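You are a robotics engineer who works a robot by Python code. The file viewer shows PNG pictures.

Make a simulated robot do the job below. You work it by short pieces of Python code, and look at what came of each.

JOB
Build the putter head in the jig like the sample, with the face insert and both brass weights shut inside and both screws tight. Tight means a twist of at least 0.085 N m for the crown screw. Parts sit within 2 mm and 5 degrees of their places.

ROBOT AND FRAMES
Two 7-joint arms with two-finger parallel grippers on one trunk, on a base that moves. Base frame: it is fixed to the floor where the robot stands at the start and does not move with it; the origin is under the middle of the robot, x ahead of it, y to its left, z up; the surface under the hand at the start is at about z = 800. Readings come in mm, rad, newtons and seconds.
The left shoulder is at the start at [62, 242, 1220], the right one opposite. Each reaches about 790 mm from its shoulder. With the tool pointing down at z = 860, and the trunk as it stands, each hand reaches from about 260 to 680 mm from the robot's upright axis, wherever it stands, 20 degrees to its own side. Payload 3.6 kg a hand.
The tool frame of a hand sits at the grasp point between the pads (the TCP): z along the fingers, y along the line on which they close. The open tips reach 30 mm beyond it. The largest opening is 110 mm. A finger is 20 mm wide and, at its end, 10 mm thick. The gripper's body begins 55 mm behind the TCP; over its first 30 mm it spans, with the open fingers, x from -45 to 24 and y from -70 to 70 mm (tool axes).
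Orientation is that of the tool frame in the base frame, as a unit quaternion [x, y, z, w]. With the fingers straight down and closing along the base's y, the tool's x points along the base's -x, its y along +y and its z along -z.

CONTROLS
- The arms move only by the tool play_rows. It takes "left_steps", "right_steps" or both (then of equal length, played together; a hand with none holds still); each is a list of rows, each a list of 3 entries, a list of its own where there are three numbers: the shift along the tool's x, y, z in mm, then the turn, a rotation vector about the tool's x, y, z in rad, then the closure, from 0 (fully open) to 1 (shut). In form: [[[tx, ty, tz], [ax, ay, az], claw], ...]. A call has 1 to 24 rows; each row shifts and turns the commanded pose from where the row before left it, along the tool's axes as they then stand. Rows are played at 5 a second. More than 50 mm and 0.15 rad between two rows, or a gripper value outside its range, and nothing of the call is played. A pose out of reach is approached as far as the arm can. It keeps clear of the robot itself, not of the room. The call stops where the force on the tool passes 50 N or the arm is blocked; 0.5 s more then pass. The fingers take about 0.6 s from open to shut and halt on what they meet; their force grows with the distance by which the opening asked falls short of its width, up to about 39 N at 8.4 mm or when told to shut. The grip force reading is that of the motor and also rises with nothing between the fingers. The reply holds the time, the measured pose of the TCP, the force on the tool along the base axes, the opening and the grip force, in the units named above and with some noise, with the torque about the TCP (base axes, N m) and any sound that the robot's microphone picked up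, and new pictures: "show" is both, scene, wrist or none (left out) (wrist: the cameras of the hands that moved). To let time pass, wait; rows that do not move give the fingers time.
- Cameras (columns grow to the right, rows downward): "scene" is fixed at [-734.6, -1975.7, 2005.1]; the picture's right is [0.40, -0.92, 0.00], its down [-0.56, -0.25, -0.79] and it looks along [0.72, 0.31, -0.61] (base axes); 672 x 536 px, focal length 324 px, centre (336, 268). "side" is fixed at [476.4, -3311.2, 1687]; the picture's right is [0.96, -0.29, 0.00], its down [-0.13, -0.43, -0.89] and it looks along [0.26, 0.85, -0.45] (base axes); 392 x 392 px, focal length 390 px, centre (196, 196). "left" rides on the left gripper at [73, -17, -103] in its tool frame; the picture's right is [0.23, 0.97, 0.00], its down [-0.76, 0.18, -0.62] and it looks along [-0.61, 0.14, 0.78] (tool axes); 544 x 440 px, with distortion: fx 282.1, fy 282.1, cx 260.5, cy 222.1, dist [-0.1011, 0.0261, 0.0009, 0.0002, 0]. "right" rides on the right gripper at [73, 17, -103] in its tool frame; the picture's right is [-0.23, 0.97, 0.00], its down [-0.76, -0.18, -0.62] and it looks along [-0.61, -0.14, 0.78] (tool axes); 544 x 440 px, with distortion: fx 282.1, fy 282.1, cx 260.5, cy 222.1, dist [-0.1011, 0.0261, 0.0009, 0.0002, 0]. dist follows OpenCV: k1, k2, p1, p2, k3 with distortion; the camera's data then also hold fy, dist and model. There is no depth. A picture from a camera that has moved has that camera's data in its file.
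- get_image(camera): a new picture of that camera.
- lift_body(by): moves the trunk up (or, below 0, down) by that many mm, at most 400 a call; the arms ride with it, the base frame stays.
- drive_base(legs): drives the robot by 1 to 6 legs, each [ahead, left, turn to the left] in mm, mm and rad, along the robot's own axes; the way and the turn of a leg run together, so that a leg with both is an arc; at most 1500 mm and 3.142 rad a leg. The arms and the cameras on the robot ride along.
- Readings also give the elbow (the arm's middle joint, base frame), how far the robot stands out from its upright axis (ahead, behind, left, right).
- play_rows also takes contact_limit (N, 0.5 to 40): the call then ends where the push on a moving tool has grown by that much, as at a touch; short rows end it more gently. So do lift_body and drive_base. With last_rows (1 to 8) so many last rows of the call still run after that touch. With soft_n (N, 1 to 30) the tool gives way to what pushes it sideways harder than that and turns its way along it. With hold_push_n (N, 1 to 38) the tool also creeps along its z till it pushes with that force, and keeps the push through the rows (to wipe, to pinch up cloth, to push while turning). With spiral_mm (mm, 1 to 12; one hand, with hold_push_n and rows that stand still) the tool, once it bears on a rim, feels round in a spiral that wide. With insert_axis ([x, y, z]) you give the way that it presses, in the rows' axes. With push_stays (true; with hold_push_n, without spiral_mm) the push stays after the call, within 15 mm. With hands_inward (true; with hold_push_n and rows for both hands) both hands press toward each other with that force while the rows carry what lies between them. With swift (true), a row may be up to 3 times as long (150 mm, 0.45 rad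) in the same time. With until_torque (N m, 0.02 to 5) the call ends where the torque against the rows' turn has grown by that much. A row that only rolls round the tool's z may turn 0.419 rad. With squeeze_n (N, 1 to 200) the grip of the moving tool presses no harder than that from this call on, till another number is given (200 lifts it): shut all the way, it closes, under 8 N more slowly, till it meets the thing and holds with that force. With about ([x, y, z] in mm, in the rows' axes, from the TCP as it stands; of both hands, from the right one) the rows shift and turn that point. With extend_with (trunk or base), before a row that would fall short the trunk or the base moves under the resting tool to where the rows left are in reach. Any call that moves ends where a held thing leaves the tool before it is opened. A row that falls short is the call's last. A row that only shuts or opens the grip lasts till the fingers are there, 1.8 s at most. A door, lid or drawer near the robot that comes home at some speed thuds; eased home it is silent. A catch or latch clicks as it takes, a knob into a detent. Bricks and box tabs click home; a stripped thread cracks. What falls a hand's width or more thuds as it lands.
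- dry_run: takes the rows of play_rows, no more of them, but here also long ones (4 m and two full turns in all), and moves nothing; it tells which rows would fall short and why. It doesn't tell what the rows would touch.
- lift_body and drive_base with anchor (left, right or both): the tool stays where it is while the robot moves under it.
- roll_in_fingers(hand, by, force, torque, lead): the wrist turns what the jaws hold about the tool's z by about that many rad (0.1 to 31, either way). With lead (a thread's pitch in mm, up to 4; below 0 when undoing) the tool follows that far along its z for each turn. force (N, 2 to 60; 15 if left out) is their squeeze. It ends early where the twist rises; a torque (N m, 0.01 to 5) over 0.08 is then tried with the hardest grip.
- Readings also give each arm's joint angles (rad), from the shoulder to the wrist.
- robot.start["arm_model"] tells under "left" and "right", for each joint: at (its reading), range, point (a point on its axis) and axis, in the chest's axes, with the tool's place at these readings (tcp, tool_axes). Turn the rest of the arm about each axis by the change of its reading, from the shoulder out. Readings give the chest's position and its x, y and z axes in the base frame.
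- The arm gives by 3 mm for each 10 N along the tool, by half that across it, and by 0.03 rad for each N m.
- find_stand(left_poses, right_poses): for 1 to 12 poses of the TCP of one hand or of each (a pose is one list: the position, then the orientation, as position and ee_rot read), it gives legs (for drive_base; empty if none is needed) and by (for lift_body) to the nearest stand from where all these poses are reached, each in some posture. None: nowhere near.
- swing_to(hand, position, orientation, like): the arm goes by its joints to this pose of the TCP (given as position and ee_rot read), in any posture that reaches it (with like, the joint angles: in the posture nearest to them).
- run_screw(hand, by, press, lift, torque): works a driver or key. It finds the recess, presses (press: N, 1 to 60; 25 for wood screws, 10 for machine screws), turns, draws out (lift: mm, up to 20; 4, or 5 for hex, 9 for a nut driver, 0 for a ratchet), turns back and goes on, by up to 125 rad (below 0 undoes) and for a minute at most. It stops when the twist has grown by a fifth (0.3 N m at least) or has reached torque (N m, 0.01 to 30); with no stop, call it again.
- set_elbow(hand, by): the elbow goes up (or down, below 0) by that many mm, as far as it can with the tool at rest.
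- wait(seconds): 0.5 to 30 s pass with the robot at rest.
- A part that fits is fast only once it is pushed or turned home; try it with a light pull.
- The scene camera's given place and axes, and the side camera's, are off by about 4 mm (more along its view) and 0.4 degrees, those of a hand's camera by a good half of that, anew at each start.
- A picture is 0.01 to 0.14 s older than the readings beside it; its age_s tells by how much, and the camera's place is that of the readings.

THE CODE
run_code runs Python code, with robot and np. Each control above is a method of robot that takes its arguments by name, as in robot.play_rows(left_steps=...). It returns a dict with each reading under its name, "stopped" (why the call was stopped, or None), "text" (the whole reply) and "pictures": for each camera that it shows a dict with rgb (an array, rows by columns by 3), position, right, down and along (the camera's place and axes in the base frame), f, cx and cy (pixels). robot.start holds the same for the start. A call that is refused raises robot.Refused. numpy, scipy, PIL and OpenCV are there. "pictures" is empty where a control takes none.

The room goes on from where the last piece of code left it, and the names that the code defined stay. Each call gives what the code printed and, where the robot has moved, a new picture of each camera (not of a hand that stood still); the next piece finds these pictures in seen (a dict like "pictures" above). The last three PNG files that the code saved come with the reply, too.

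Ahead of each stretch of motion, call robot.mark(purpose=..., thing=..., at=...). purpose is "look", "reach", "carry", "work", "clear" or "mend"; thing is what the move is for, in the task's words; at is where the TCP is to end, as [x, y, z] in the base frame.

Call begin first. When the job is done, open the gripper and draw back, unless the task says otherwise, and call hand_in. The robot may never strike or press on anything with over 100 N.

Request:
begin()

```text
The code runs in /workdir/runs/start0.
t: 0.0
left_position: [416.2, 182.1, 1080.6]
left_ee_rot: [0.0, 1.0, 0.0, 0.0]
left_wrist_force: [0.3, -0.6, 0.1]
left_moment: [-0.02, 0.0, 0.0]
left_width: 109.9
left_grasp_force: 0.1
left_joint angles: [1.719, 0.799, -1.436, 2.051, 2.379, -2.1, 1.976]
left_elbow: [299.4, 444.9, 1230.5]
right_position: [414.7, -535.7, 1097.1]
right_ee_rot: [0.0, 1.0, 0.0, -0.001]
right_wrist_force: [-0.1, 0.0, -0.7]
right_moment: [0.04, 0.0, 0.0]
right_width: 109.7
right_grasp_force: 0.1
right_joint angles: [1.679, -0.047, 1.349, 1.583, 0.771, 2.246, 0.803]
right_elbow: [375.3, -252.6, 1223.8]
trunk travel left (down, up): [-336.0, 427.0]
robot x, y, heading: [1.5, -1.1, -0.003]
stands out: [475.0, 273.0, 510.0, 605.0]
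chest position: [42.5, -0.1, 1222.4]
chest axes: [[0.993, 0.0, -0.1179], [0.0, 1.0, 0.0], [0.1179, 0.0, 0.993]]
at 0 s; pictures: scene, right, left, side
```

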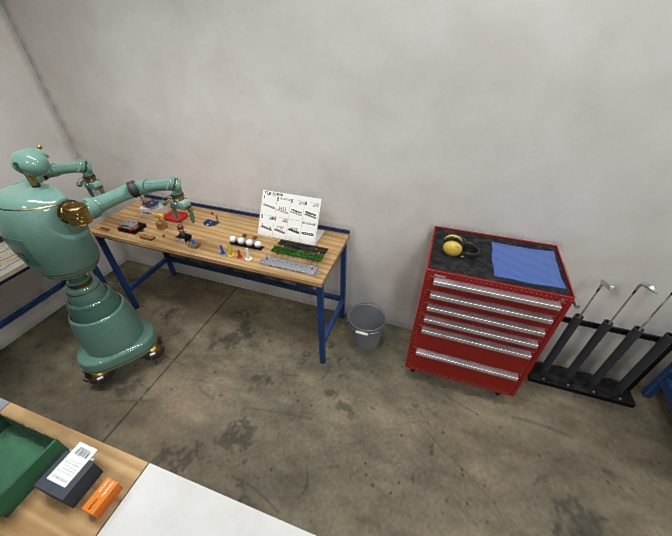

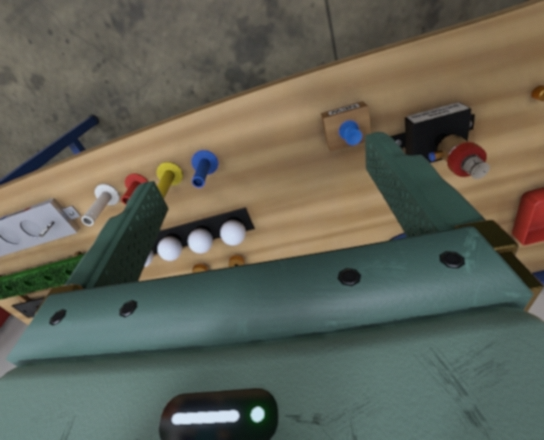

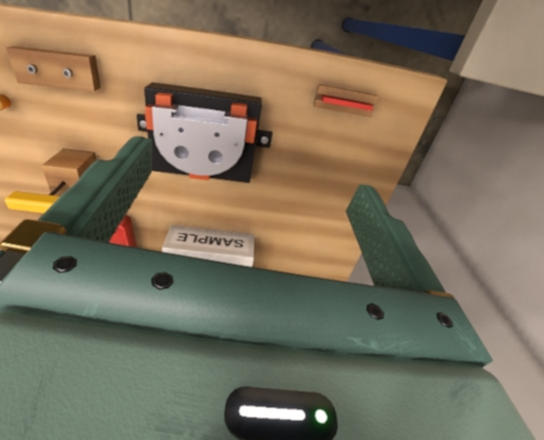

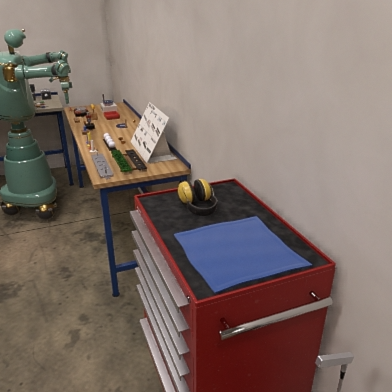

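```python
from PIL import Image
import cv2
print(robot.start.keys())
P=robot.start['pictures']
for k,v in P.items(): print(k,{a:(b if a!='rgb' else b.shape) for a,b in v.items()})
def crop(p,box,s,name):
    im=Image.fromarray(p['rgb'] if isinstance(p,dict) else p).crop(box)
    im=im.resize((int(im.width*s),int(im.height*s)),Image.BICUBIC); im.save(name)
crop(P['scene'],(80,170,360,300),5,'a.png')
crop(P['left'],(0,0,544,300),2.5,'b.png')
crop(P['side'],(50,80,200,200),8,'c.png')
print(robot.start['arm_model'])
```

```text
dict_keys(['stopped', 'text', 't', 'left_position', 'left_ee_rot', 'left_wrist_force', 'left_moment', 'left_width', 'left_grasp_force', 'left_joint angles', 'left_elbow', 'right_position', 'right_ee_rot', 'right_wrist_force', 'right_moment', 'right_width', 'right_grasp_force', 'right_joint angles', 'right_elbow', 'trunk travel left (down, up)', 'robot x, y, heading', 'stands out', 'chest position', 'chest axes', 'pictures', 'arm_model'])
scene {'position': array([ -734.6, -1975.7,  2005.1]), 'right': array([ 0.3991, -0.9169,  0.    ]), 'down': array([-0.5635, -0.2452, -0.7889]), 'along': array([ 0.7234,  0.3148, -0.6145]), 'f': 324.5, 'cx': 336.0, 'cy': 268.0, 'age_s': 0.097, 'rgb': (536, 672, 3)}
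right {'position': array([ 343. , -517.8, 1198.2]), 'right': array([2.271e-01, 9.738e-01, 1.000e-04]), 'down': array([ 0.762 , -0.1777,  0.6227]), 'along': array([ 0.6065, -0.1414, -0.7824]), 'f': 282.1, 'cx': 260.5, 'cy': 222.1, 'fy': 282.1, 'dist': array([-0.1011,  0.0261,  0.0009,  0.0002,  0.    ]), 'model': 'radial', 'age_s': 0.036, 'rgb': (440, 544, 3)}
left {'position': array([ 343.3,  165.6, 1183.1]), 'right': array([-0.2259,  0.9742, -0.0023]), 'down': array([0.7615, 0.1782, 0.6232]), 'along': array([ 0.6075,  0.139 , -0.782 ]), 'f': 282.1, 'cx': 260.5, 'cy': 222.1, 'fy': 282.1, 'dist': array([-0.1011,  0.0261,  0.0009,  0.0002,  0.    ]), 'model': 'radial', 'age_s': 0.041, 'rgb': (440, 544, 3)}
side {'position': array([  476.4, -3311.2,  1687. ]), 'right': array([ 0.9571, -0.2898,  0.    ]), 'down': array([-0.1308, -0.432 , -0.8923]), 'along': array([ 0.2586,  0.8541, -0.4514]), 'f': 389.6, 'cx': 196.0, 'cy': 196.0, 'age_s': 0.106, 'rgb': (392, 392, 3)}
{'left': {'at': [1.71932, 0.79936, -1.43606, 2.05059, 2.37923, -2.09928, 1.97589], 'range': [[-1.15192, 2.96706], [-0.40143, 2.56563], [-2.56563, 2.56563], [0.03491, 2.51327], [-2.86234, 2.86234], [-2.86234, 2.86234], [-3.00197, 3.00197]], 'point': [[19.3, 173.7, 0.2], [19.3, 241.8, 0.2], [83.8, 308.9, 9.9], [254.3, 445.3, 39.4], [307.8, 367.6, 60.4], [364.1, 182.8, 92.5], [370.6, 182.7, 37.8]], 'axis': [[0.0, -1.0, 0.0], [-0.1485, 0.0, 0.9889], [-0.6894, -0.717, -0.1035], [0.2424, -0.0936, -0.9657], [-0.2873, 0.9437, -0.1636], [-0.8497, 0.341, 0.4022], [-0.1184, 0.0006, 0.993]], 'slides': [False, False, False, False, False, False, False], 'tcp': [386.6, 182.6, -96.2], 'tool_axes': [[-0.993, -0.0008, -0.1184], [-0.0007, 1.0, -0.0007], [0.1184, -0.0006, -0.993]]}, 'right': {'at': [1.67901, -0.04782, 1.34931, 1.58249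, 0.77213, 2.24659, 0.80233], 'range': [[-1.15192, 2.96706], [-0.40143, 2.56563], [-2.56563, 2.56563], [0.03491, 2.51327], [-2.86234, 2.86234], [-2.86234, 2.86234], [-3.00197, 3.00197]], 'point': [[19.3, -173.6, 0.2], [19.3, -241.7, 0.2], [112.3, -237.2, 10.4], [329.8, -255.2, 40.6], [359.7, -344.0, 64.3], [361.8, -534.9, 107.8], [368.4, -534.9, 53.2]], 'axis': [[0.0, -1.0, 0.0], [0.1086, 0.0, -0.9941], [0.993, 0.0478, 0.1084], [0.1163, -0.2195, -0.9687], [0.0108, -0.9749, 0.2222], [0.6776, -0.6018, -0.4227], [0.1183, -0.0005, -0.993]], 'slides': [False, False, False, False, False, False, False], 'tcp': [384.3, -535.0, -80.9], 'tool_axes': [[-0.993, -0.0004, -0.1183], [-0.0004, 1.0, -0.0005], [0.1183, -0.0005, -0.993]]}}
at 0 s; pictures: a.png, b.png, c.png
```

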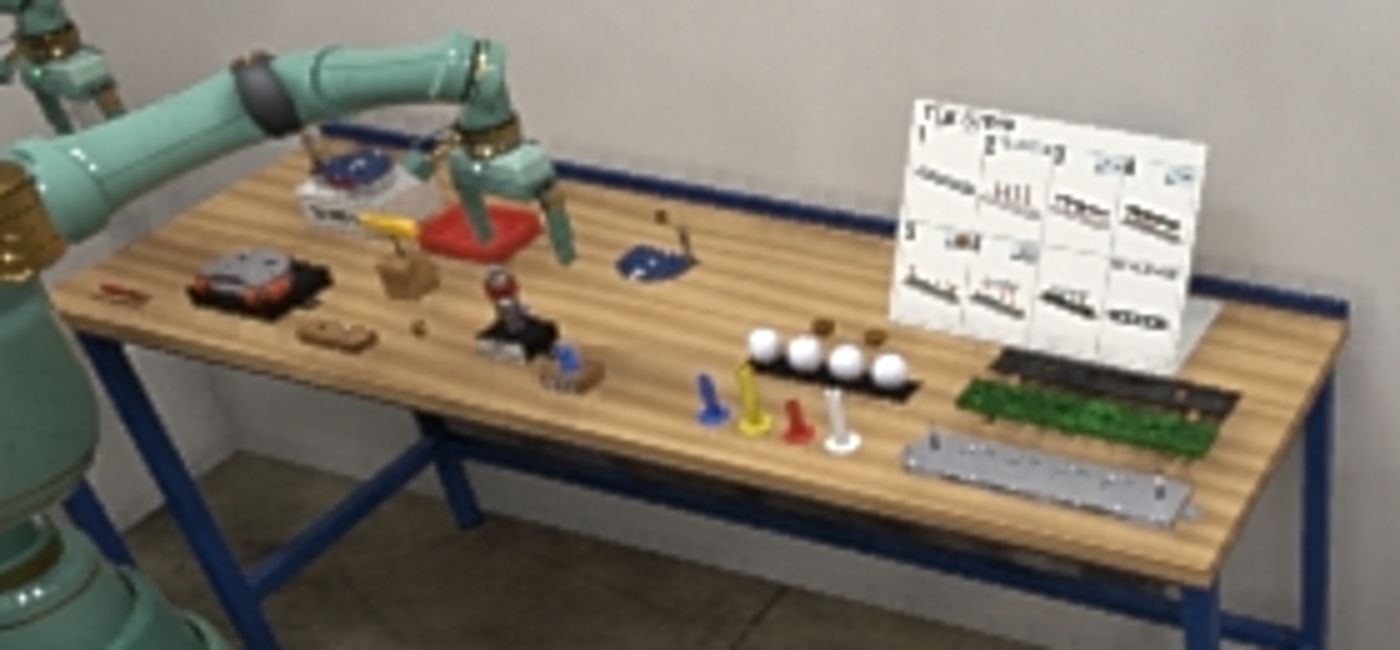

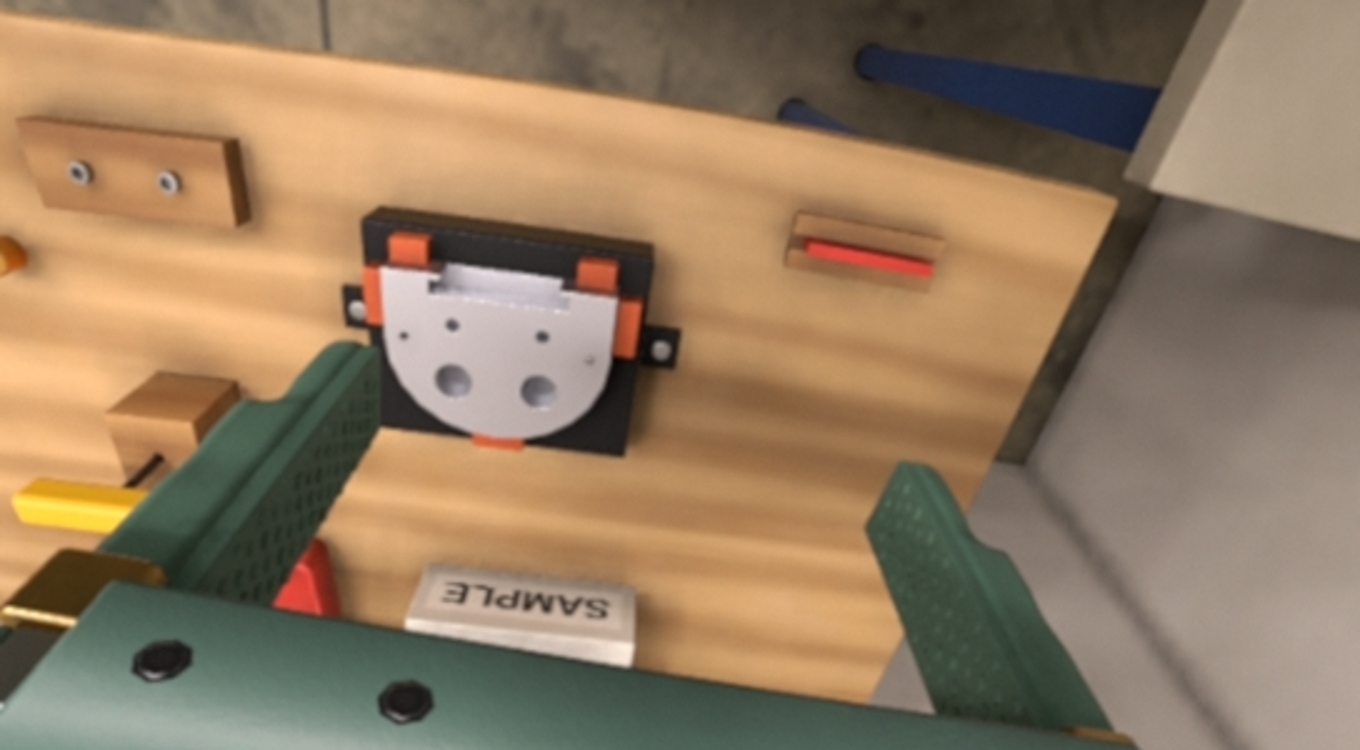

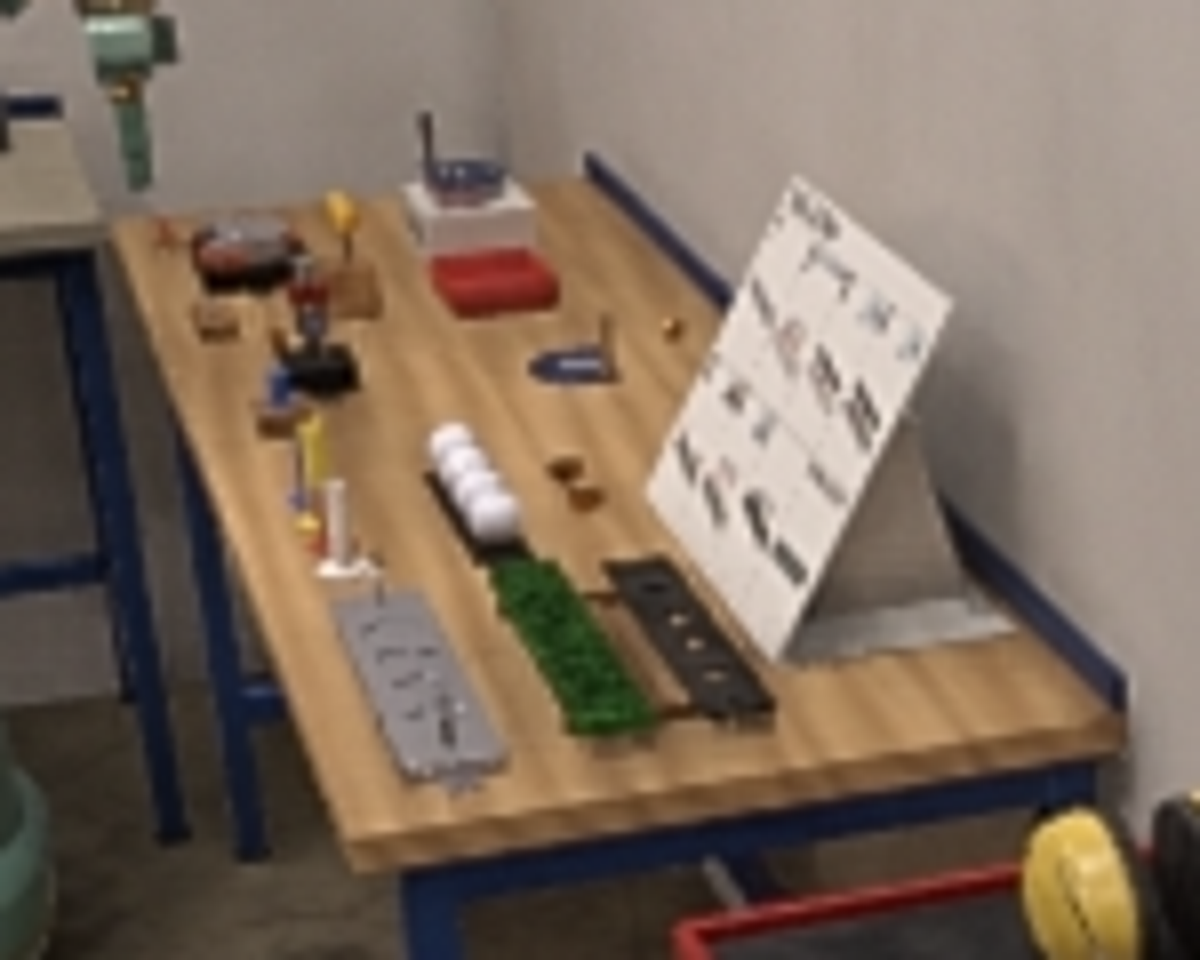

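```python
from scipy.spatial.transform import Rotation as Rot
from PIL import ImageDraw
def camR(p): return np.array([p['right'],p['down'],p['along']]).T
def Kof(p): return np.array([[p['f'],0,p['cx']],[0,p.get('fy',p['f']),p['cy']],[0,0,1.]])
def Dof(p): return np.array(p.get('dist',np.zeros(5)),float)
def ray(p,u,v):
    xy=cv2.undistortPointsIter(np.array([[[u,v]]],float),Kof(p),Dof(p),None,None,(cv2.TERM_CRITERIA_COUNT+cv2.TERM_CRITERIA_EPS,100,1e-9))[0,0]
    d=camR(p)@np.array([xy[0],xy[1],1]); return np.array(p['position'],float),d/np.linalg.norm(d)
def onz(p,u,v,z):
    o,d=ray(p,u,v); return o+d*(z-o[2])/d[2]
def proj(p,X):
    X=np.atleast_2d(np.array(X,float)); c=(X-p['position'])@camR(p)
    x=c[:,0]/c[:,2]; y=c[:,1]/c[:,2]; k1,k2,p1,p2,k3=Dof(p); r2=x*x+y*y
    s=1+k1*r2+k2*r2*r2+k3*r2**3
    xd=x*s+2*p1*x*y+p2*(r2+2*x*x); yd=y*s+p1*(r2+2*y*y)+2*p2*x*y
    return np.c_[p['f']*xd+p['cx'],p.get('fy',p['f'])*yd+p['cy']]
def tri(obs):
    A=np.zeros((3,3));b=np.zeros(3);rs=[]
    for p,u,v in obs:
        o,d=ray(p,u,v);M=np.eye(3)-np.outer(d,d);A+=M;b+=M@o;rs.append((o,M))
    X=np.linalg.solve(A,b); return X.round(1),[round(float(np.linalg.norm(M@(X-o))),1) for o,M in rs]
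def avg(cam,n=6):
    ps=[robot.get_image(camera=cam)['pictures'][cam] for i in range(n)]
    p=dict(ps[-1]); p['rgb']=np.mean([q['rgb'] for q in ps],0).round().astype(np.uint8)
    for k in ['position','right','down','along']: p[k]=np.mean([q[k] for q in ps],0)
    return p
def zoom(p,box,s,name,step=10,pts=None):
    im=Image.fromarray(p['rgb']).crop(box); im=im.resize((int(im.width*s),int(im.height*s)),Image.BICUBIC)
    d=ImageDraw.Draw(im)
    for u in range((box[0]//step+1)*step,box[2],step):
        x=(u+.5-box[0])*s; d.line([(x,0),(x,6)],fill=(255,255,0)); d.text((x-8,7),str(u),fill=(255,255,0))
    for v in range((box[1]//step+1)*step,box[3],step):
        y=(v+.5-box[1])*s; d.line([(0,y),(6,y)],fill=(255,255,0)); d.text((8,y-5),str(v),fill=(255,255,0))
    if pts is not None:
        for u,v in proj(p,pts):
            x=(u+.5-box[0])*s;y=(v+.5-box[1])*s; d.ellipse([x-1.5,y-1.5,x+1.5,y+1.5],fill=(0,255,0))
    im.save(name)
def ortho(p,z,xr,yr,s,name=None,step=10,pts=None):
    # picture: up=+x, left=+y
    xs=np.arange(xr[1],xr[0],-1/s); ys=np.arange(yr[1],yr[0],-1/s)
    Y,X=np.meshgrid(ys,xs); uv=proj(p,np.c_[X.ravel(),Y.ravel(),np.full(X.size,z)]).astype(np.float32)
    im=cv2.remap(p['rgb'],uv[:,0].reshape(X.shape),uv[:,1].reshape(X.shape),cv2.INTER_CUBIC)
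    raw=im.copy()
    im=Image.fromarray(im); d=ImageDraw.Draw(im,'RGBA')
    for x in range(int(np.ceil(xr[0]/step))*step,int(xr[1]),step):
        r=(xr[1]-x)*s; d.line([(0,r),(im.width,r)],fill=(0,255,255,60)); d.text((2,r-11),str(x),fill=(255,255,0,255))
    for y in range(int(np.ceil(yr[0]/step))*step,int(yr[1]),step):
        c=(yr[1]-y)*s; d.line([(c,0),(c,im.height)],fill=(0,255,255,60)); d.text((c+2,2),str(y),fill=(255,255,0,255))
    if pts is not None:
        for q in pts:
            r=(xr[1]-q[0])*s;c=(yr[1]-q[1])*s; d.ellipse([c-1.5,r-1.5,c+1.5,r+1.5],fill=(0,255,0,255))
    if name: im.save(name)
    return raw
S0=avg('scene',8);D0=avg('side',8);L0=avg('left');R0=avg('right')
zoom(S0,(90,185,230,260),10,'a.png');zoom(D0,(60,88,150,148),14,'b.png');zoom(R0,(300,60,544,260),5,'c.png')
print(robot.wait(seconds=0.5)['t'])
```

```text
0.5
at 1 s; pictures: scene, side, a.png, b.png, c.png
```

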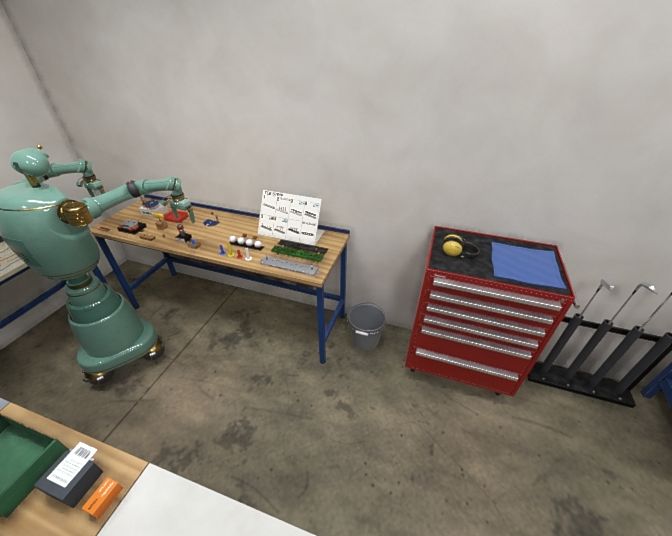

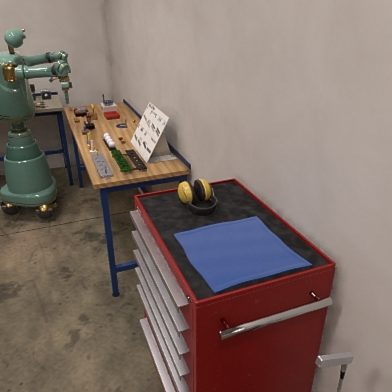

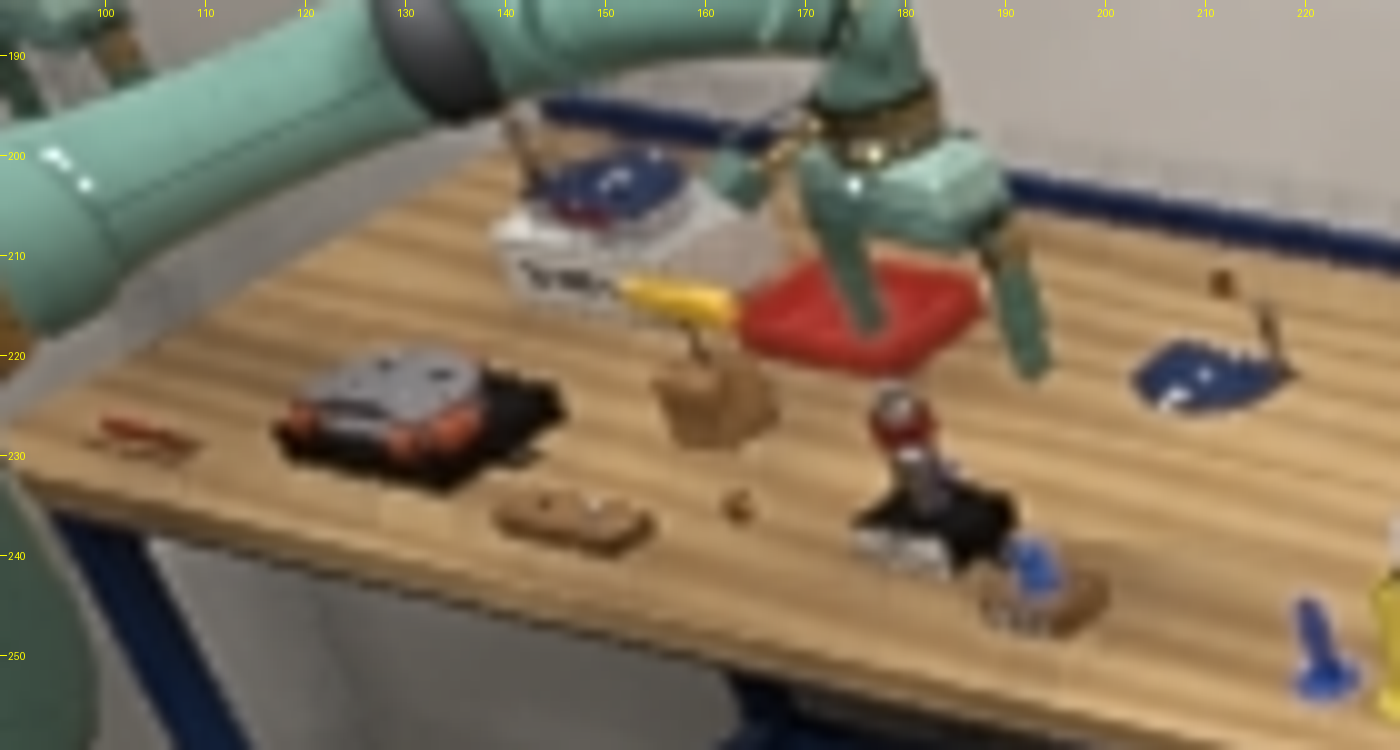

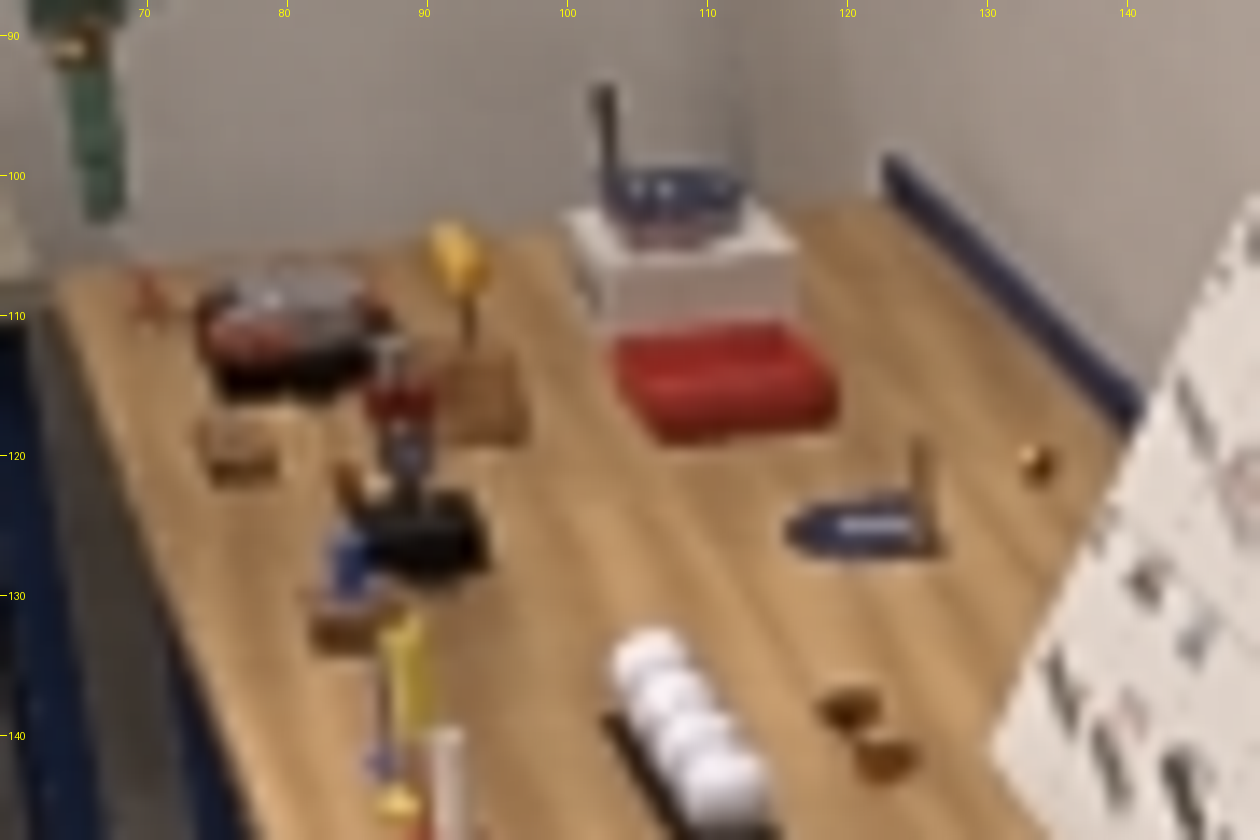

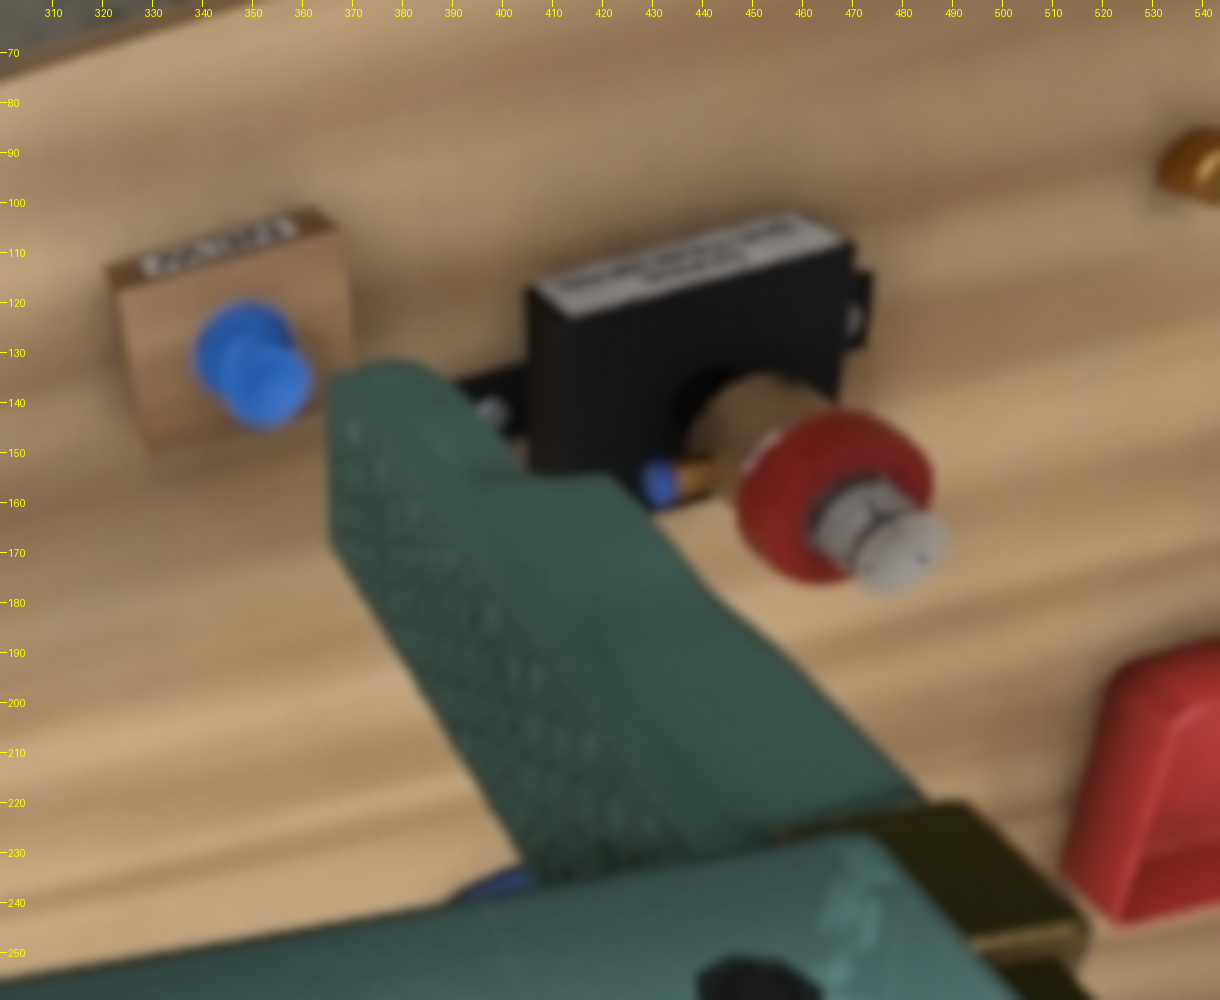

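```python
print('w2',tri([(S0,211.6,212.7),(D0,133.6,120.7)]), onz(S0,211.6,212.7,808),onz(D0,133.6,120.7,808))
print('crown',tri([(S0,210,222.3),(D0,121,125)]),onz(S0,210,222.3,806))
print('hosel top',tri([(S0,216,215),(D0,125,118.7)]))
print('hosel base',tri([(S0,217.5,221.7),(D0,125.6,126)]))
print('w1',tri([(S0,163.2,235),(R0,541,93),(L0,2,102)]))
print('table corner',tri([(S0,88.5,229.5),(L0,446,80),(D0,63,107.5)]),onz(L0,446,80,800))
print('sample hosel top',tri([(S0,140.5,195.5),(D0,102.6,93.7)]))
print('T',tri([(S0,157.3,214.3),(D0,92.2,105.8)]))
print('tray',tri([(S0,175.5,216),(D0,111,114.5)]))
zoom(L0,(125,70,285,195),8,'a.png'); zoom(L0,(0,35,140,235),6,'b.png')
ortho(L0,800,(370,750),(-200,400),2.2,'c.png',50)
```

```text
w2 (array([ 885.9, -251.7,  827.7]), [8.5, 8.5]) [ 927.24719573 -209.97460291  808.        ] [ 887.90742271 -210.37757797  808.        ]
crown (array([ 775.7, -329.2,  822.7]), [7.2, 7.2]) [ 808.45052787 -295.535108    806.        ]
hosel top (array([ 804.2, -375.6,  880.2]), [4.9, 4.9])
hosel base (array([ 805. , -372.4,  823.4]), [6.1, 6.1])
w1 (array([ 511.2, -154.7,  818.1]), [12.0, 8.9, 5.7])
table corner (array([354.6, 393.1, 819.6]), [13.7, 7.3, 16.1]) [356.48336963 414.44560635 800.        ]
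sample hosel top (array([695.2, 194.2, 963.2]), [10.7, 10.7])
T (array([586.3, -68.5, 924.5]), [7.8, 7.8])
tray (array([728.5, -55.9, 838.1]), [6.8, 6.8])
at 1 s; pictures: a.png, b.png, c.png
```

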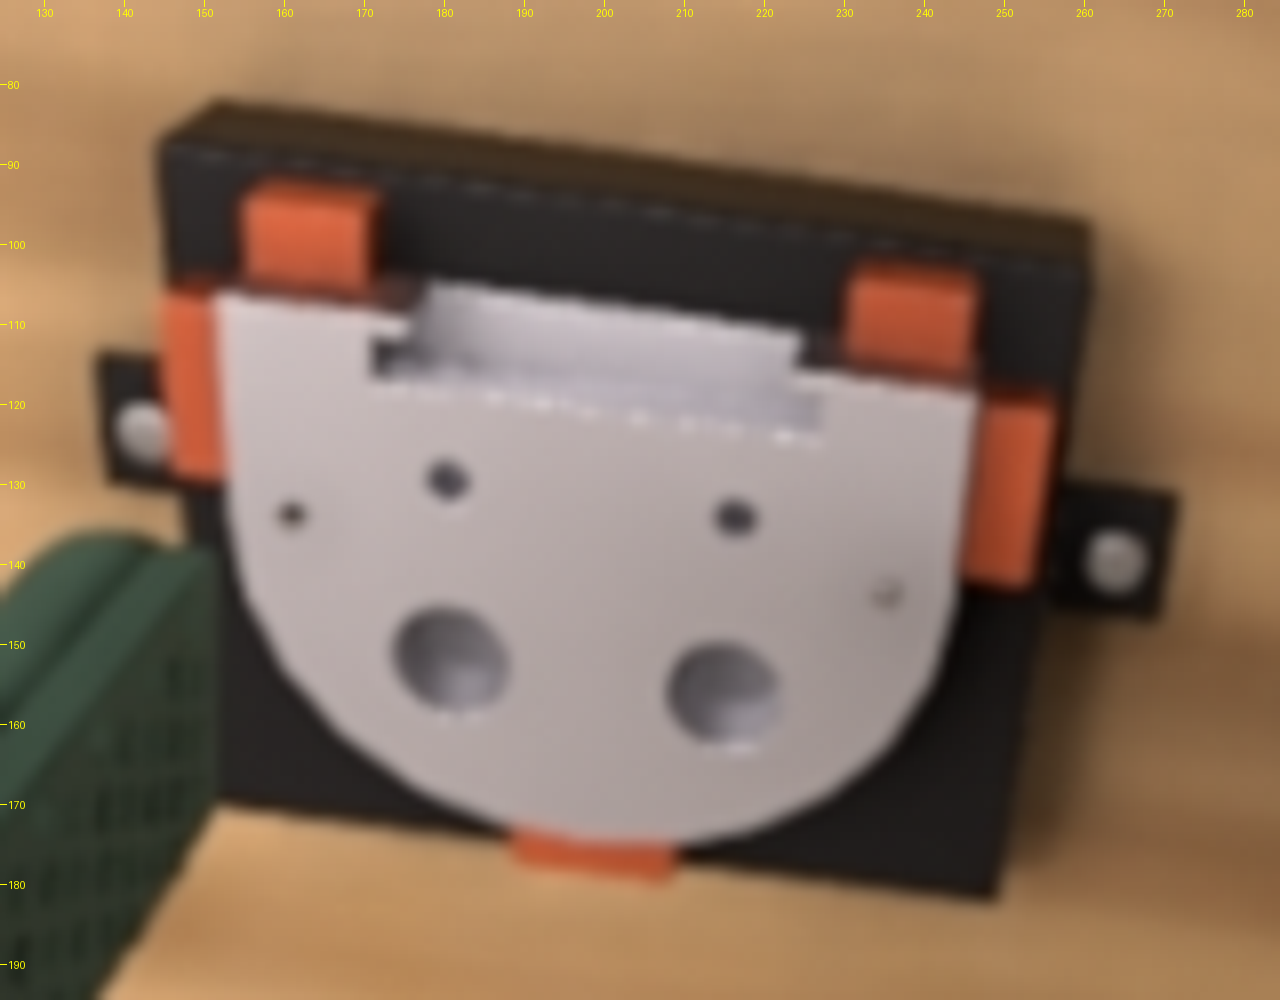

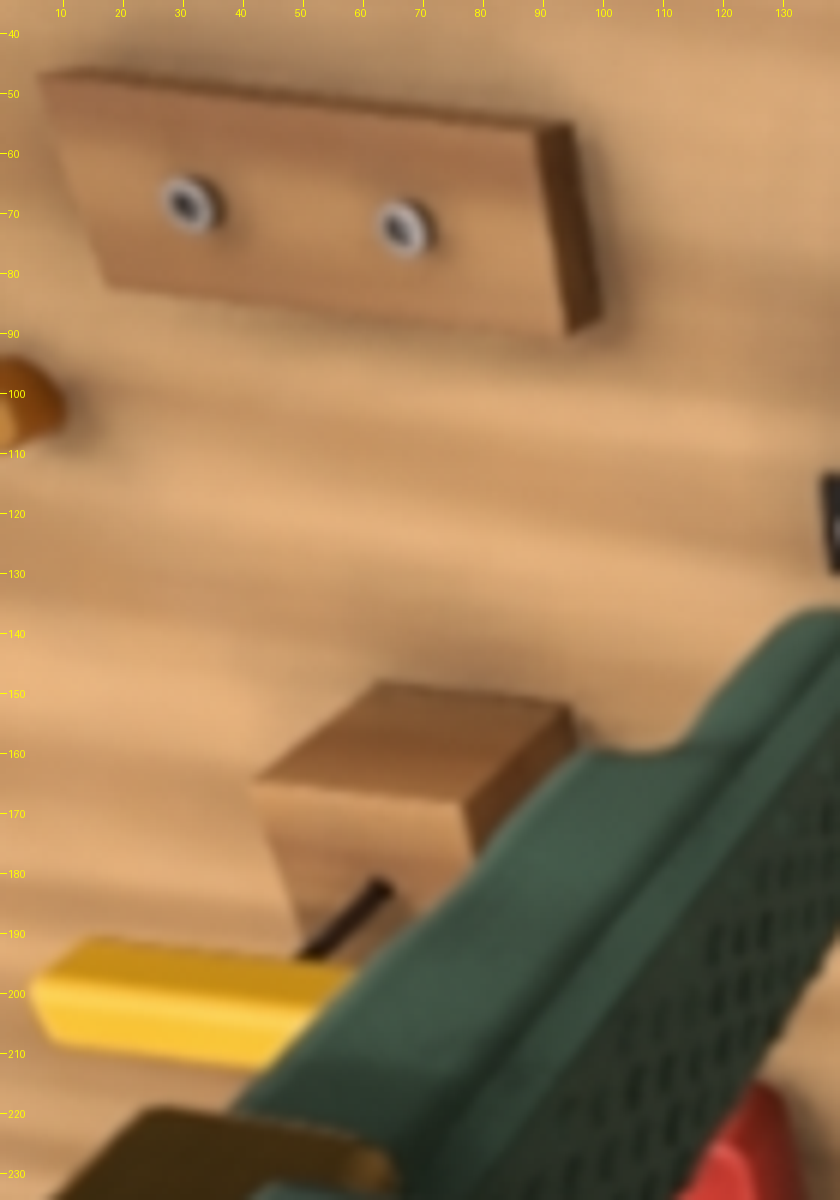

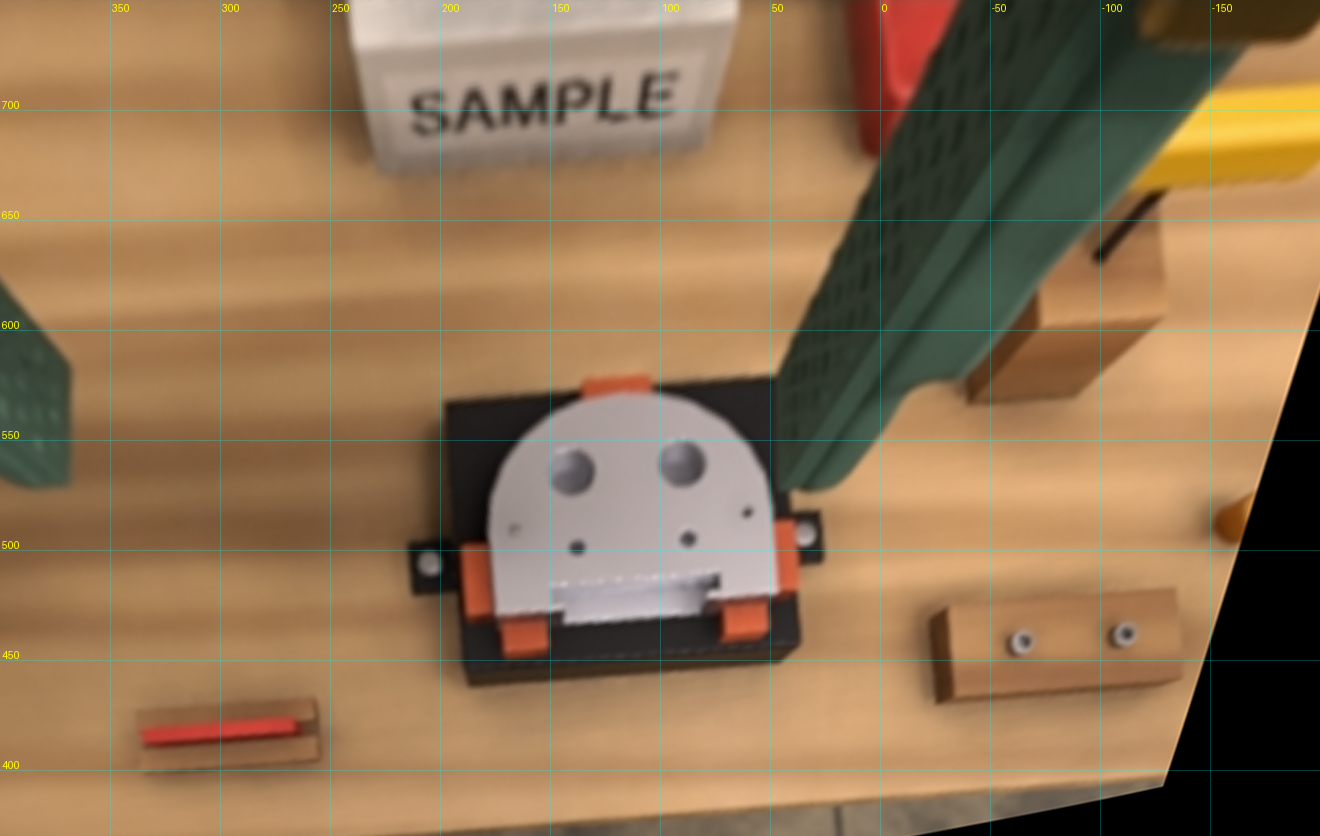

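```python
rs=[robot.get_image(camera='left') for i in range(8)]
print(rs[0].keys()); print(rs[0]['text'])
print(np.array([r['pictures']['left']['position'] for r in rs]))
def Rd(yaw=0,pitch=0,roll=0):
    # tool down, yaw about base z (deg); pitch>0: fingers lean toward tool -x (ahead)
    return Rot.from_euler('z',yaw,degrees=True)*Rot.from_euler('y',-pitch,degrees=True)*Rot.from_euler('x',roll,degrees=True)*Rot.from_quat([0,1,0,0])
def PO(p,R): return [float(x) for x in p]+[float(x) for x in R.as_quat()]
for name,kw in {
 'w2':dict(right_poses=[PO([905,-230,832],Rd(0))]),
 'w2 tilt':dict(right_poses=[PO([895,-230,830],Rd(0,25))]),
 'crown':dict(right_poses=[PO([815,-360,850],Rd(0))]),
 'all':dict(right_poses=[PO([905,-230,832],Rd(0)),PO([815,-360,850],Rd(-90)),PO([480,165,890],Rd(90)),PO([505,-158,832],Rd(0)),PO([515,100,870],Rd(0))],left_poses=[PO([410,290,840],Rd(-86)),PO([465,120,870],Rd(-86))]),
}.items():
    r=robot.find_stand(**kw); print(name,r['text'])
```

```text
dict_keys(['stopped', 'text', 'taken', 'pictures'])
taken
[[ 343.3  165.6 1183.1]
 [ 343.3  165.6 1183.1]
 [ 343.3  165.6 1183.1]
 [ 343.3  165.6 1183.1]
 [ 343.3  165.6 1183.1]
 [ 343.3  165.6 1183.1]
 [ 343.3  165.6 1183.1]
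 [ 343.3  165.6 1183.1]]
w2 legs: [[300.0, 0.0, 0.0], [0.0, 0.0, 0.524]]
by: 0.0
w2 tilt legs: [[150.0, 0.0, 0.0], [0.0, 0.0, 0.262]]
by: -200.0
crown legs: [[150.0, -75.0, 0.0], [0.0, 0.0, 0.262]]
by: -200.0
all legs: [[225.0, -75.0, 0.0], [0.0, 0.0, 0.524]]
by: 0.0
at 1 s; pictures: scene, side
```

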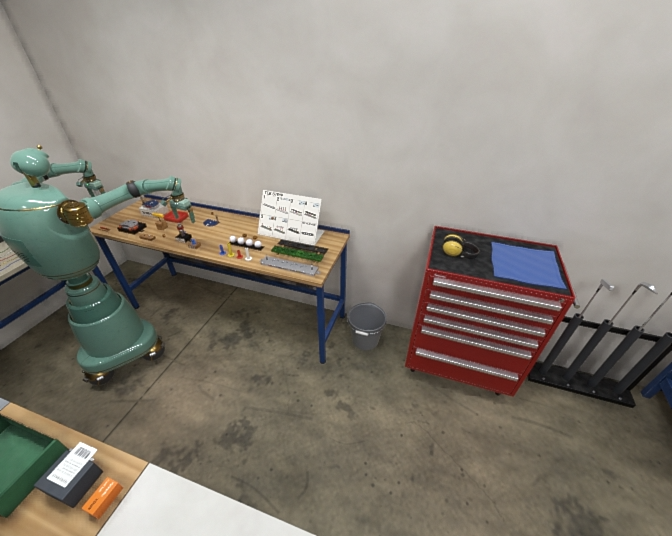

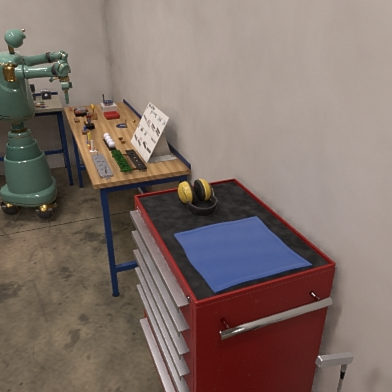

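```python
pts=[[x,0,z] for x in range(0,401,50) for z in range(0,1301,100)]
zoom(D0,(0,20,130,230),5,'a.png',pts=pts)
zoom(S0,(0,140,220,400),4.5,'b.png',pts=pts)
ortho(R0,800,(380,900),(-900,-50),1.6,'c.png',50)
```

```text
at 1 s; pictures: a.png, b.png, c.png
```

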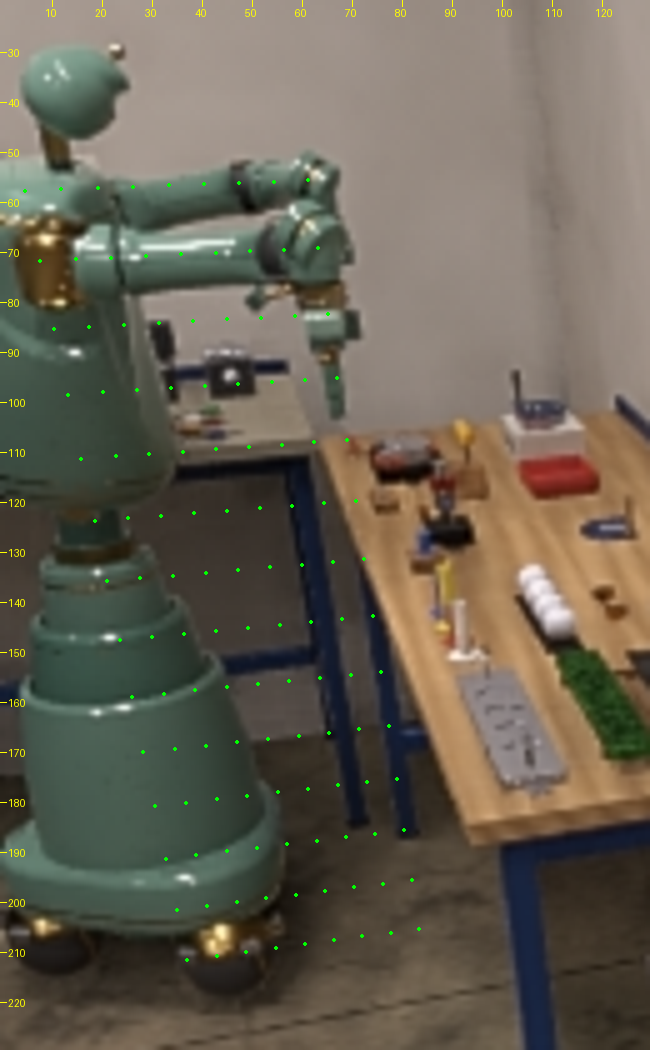

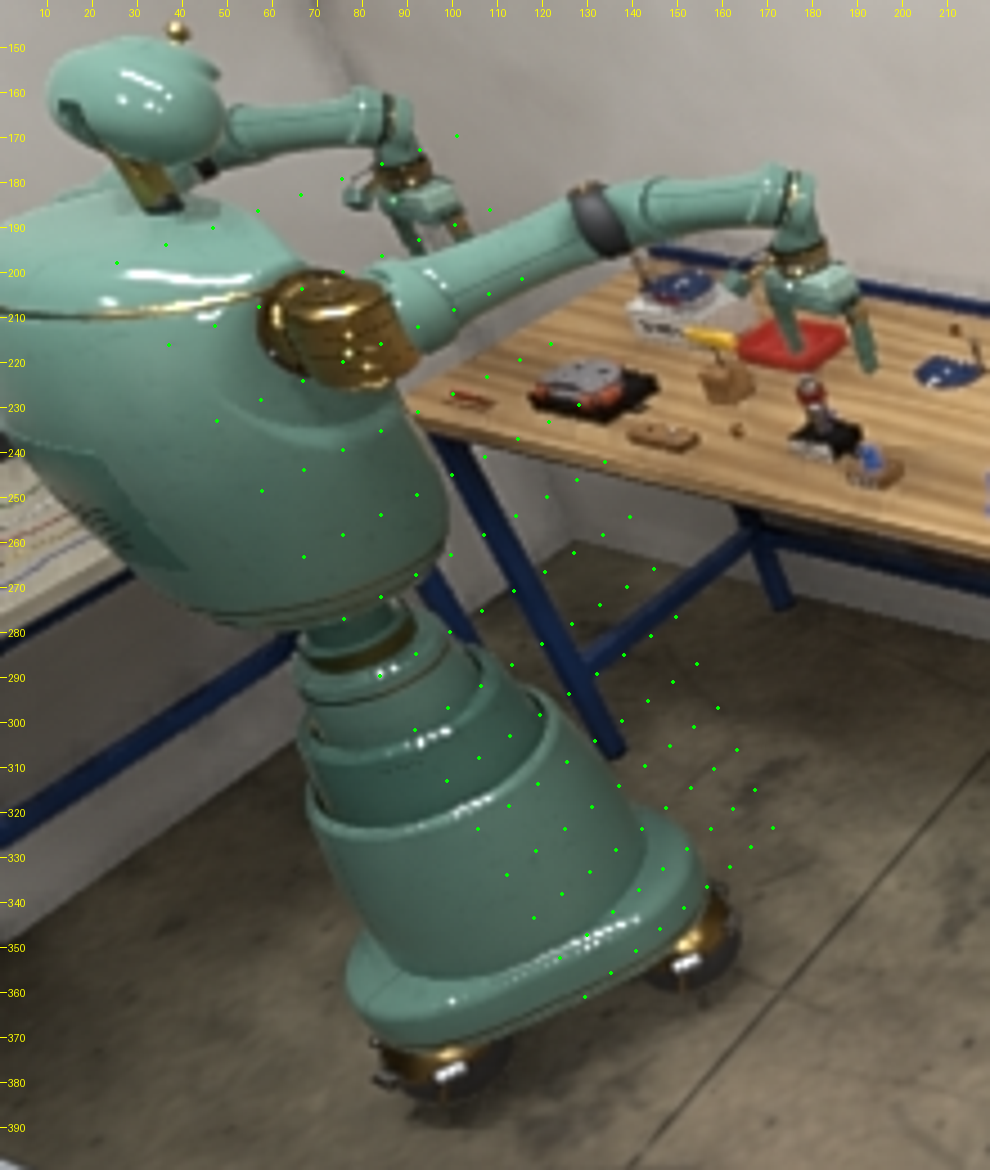

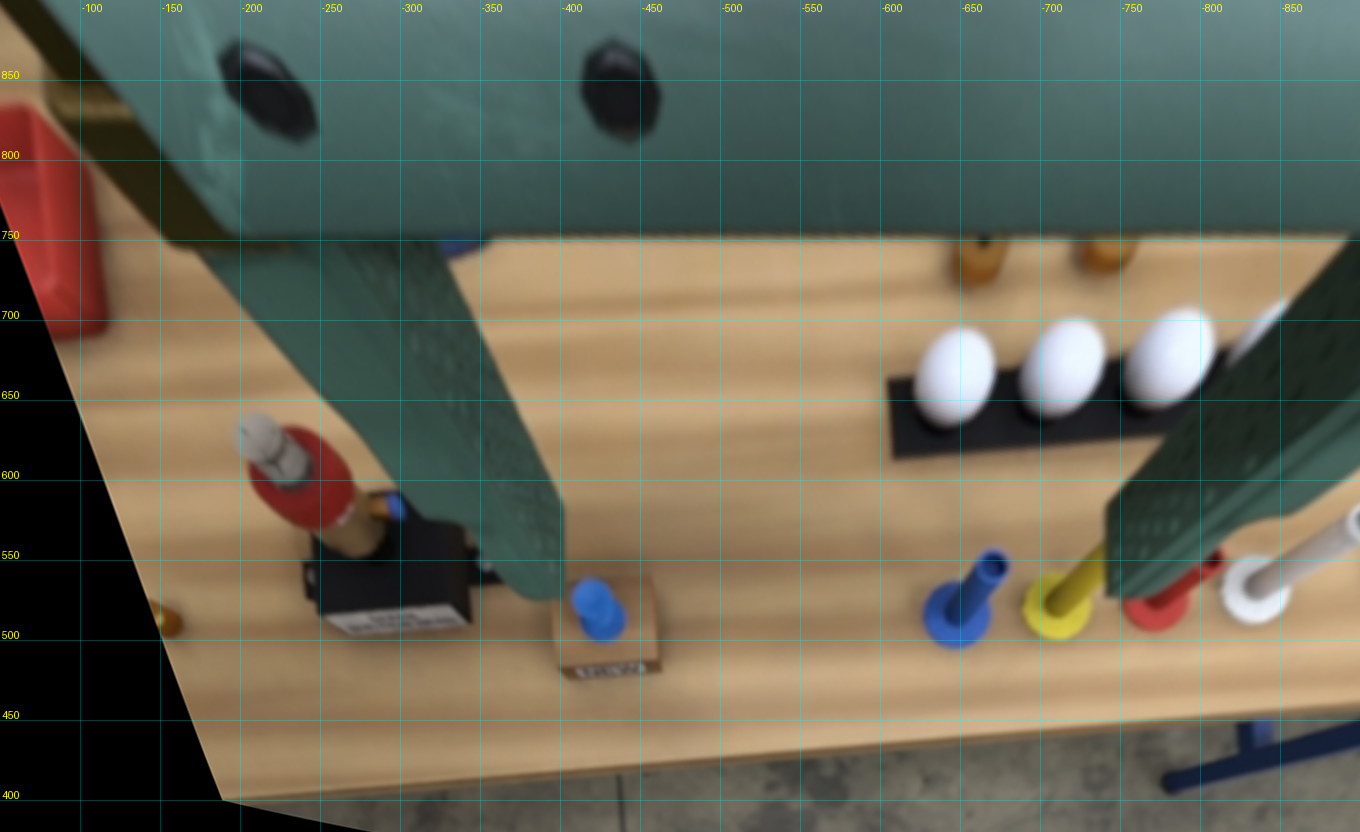

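```python
from scipy.optimize import least_squares
from scipy.spatial.transform import Slerp
last=dict(robot.start)
def upd(r):
    for k,v in r.items():
        if k not in('pictures',): last[k]=v
    return r
def pose(h): return np.array(last[h+'_position'],float),Rot.from_quat(last[h+'_ee_rot'])
def rows_from(p0,R0_,seq):
    rows=[];p=np.array(p0,float);R=R0_
    for q,Q,c in seq:
        rows.append([[float(x) for x in R.inv().apply(np.array(q)-p)],[float(x) for x in (R.inv()*Q).as_rotvec()],float(c)]);p=np.array(q,float);R=Q
    return rows
def dry(h,seq):
    p,R=pose(h); return robot.dry_run(**{h+'_steps':rows_from(p,R,[(a,b,0) for a,b in seq])})['text']
for x in (620,660,700,740,780,820,900):
    print(x,dry('right',[([x,-230,835],Rd(0))]))
```

```text
620 every row is in reach
660 right hand would fall short: row 1 (row 1: the arm is stretched; short by 39.0 mm and 0.0 rad; the last pose is in reach with the trunk moved by -150.0 mm; with extend_with the robot looks for a place from which the rows are in reach)
700 right hand would fall short: row 1 (row 1: the arm is stretched; short by 95.0 mm and 0.0 rad; the last pose is in reach with the trunk moved by -250.0 mm; with extend_with the robot looks for a place from which the rows are in reach)
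740 right hand would fall short: row 1 (row 1: the arm is stretched; short by 146.0 mm and 0.0 rad; the last pose is in reach with the trunk moved by -200.0 mm; with extend_with the robot looks for a place from which the rows are in reach)
780 right hand would fall short: row 1 (row 1: the arm is stretched; short by 196.0 mm and 0.0 rad; no clear posture reaches the last pose from here; it does with the base 100.0 mm ahead and 0.0 to the left and the trunk moved by -300.0; with extend_with the robot looks for a place from which the rows are in reach)
820 right hand would fall short: row 1 (row 1: the arm is stretched; short by 243.0 mm and 0.0 rad; no clear posture reaches the last pose from here; it does with the base 100.0 mm ahead and 0.0 to the left and the trunk moved by -300.0; with extend_with the robot looks for a place from which the rows are in reach)
900 right hand would fall short: row 1 (row 1: the arm is stretched; short by 334.0 mm and 0.0 rad; no clear posture reaches the last pose from here; it does with the base 200.0 mm ahead and 0.0 to the left and the trunk moved by -300.0; with extend_with the robot looks for a place from which the rows are in reach)
at 1 s; pictures: scene, side
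```

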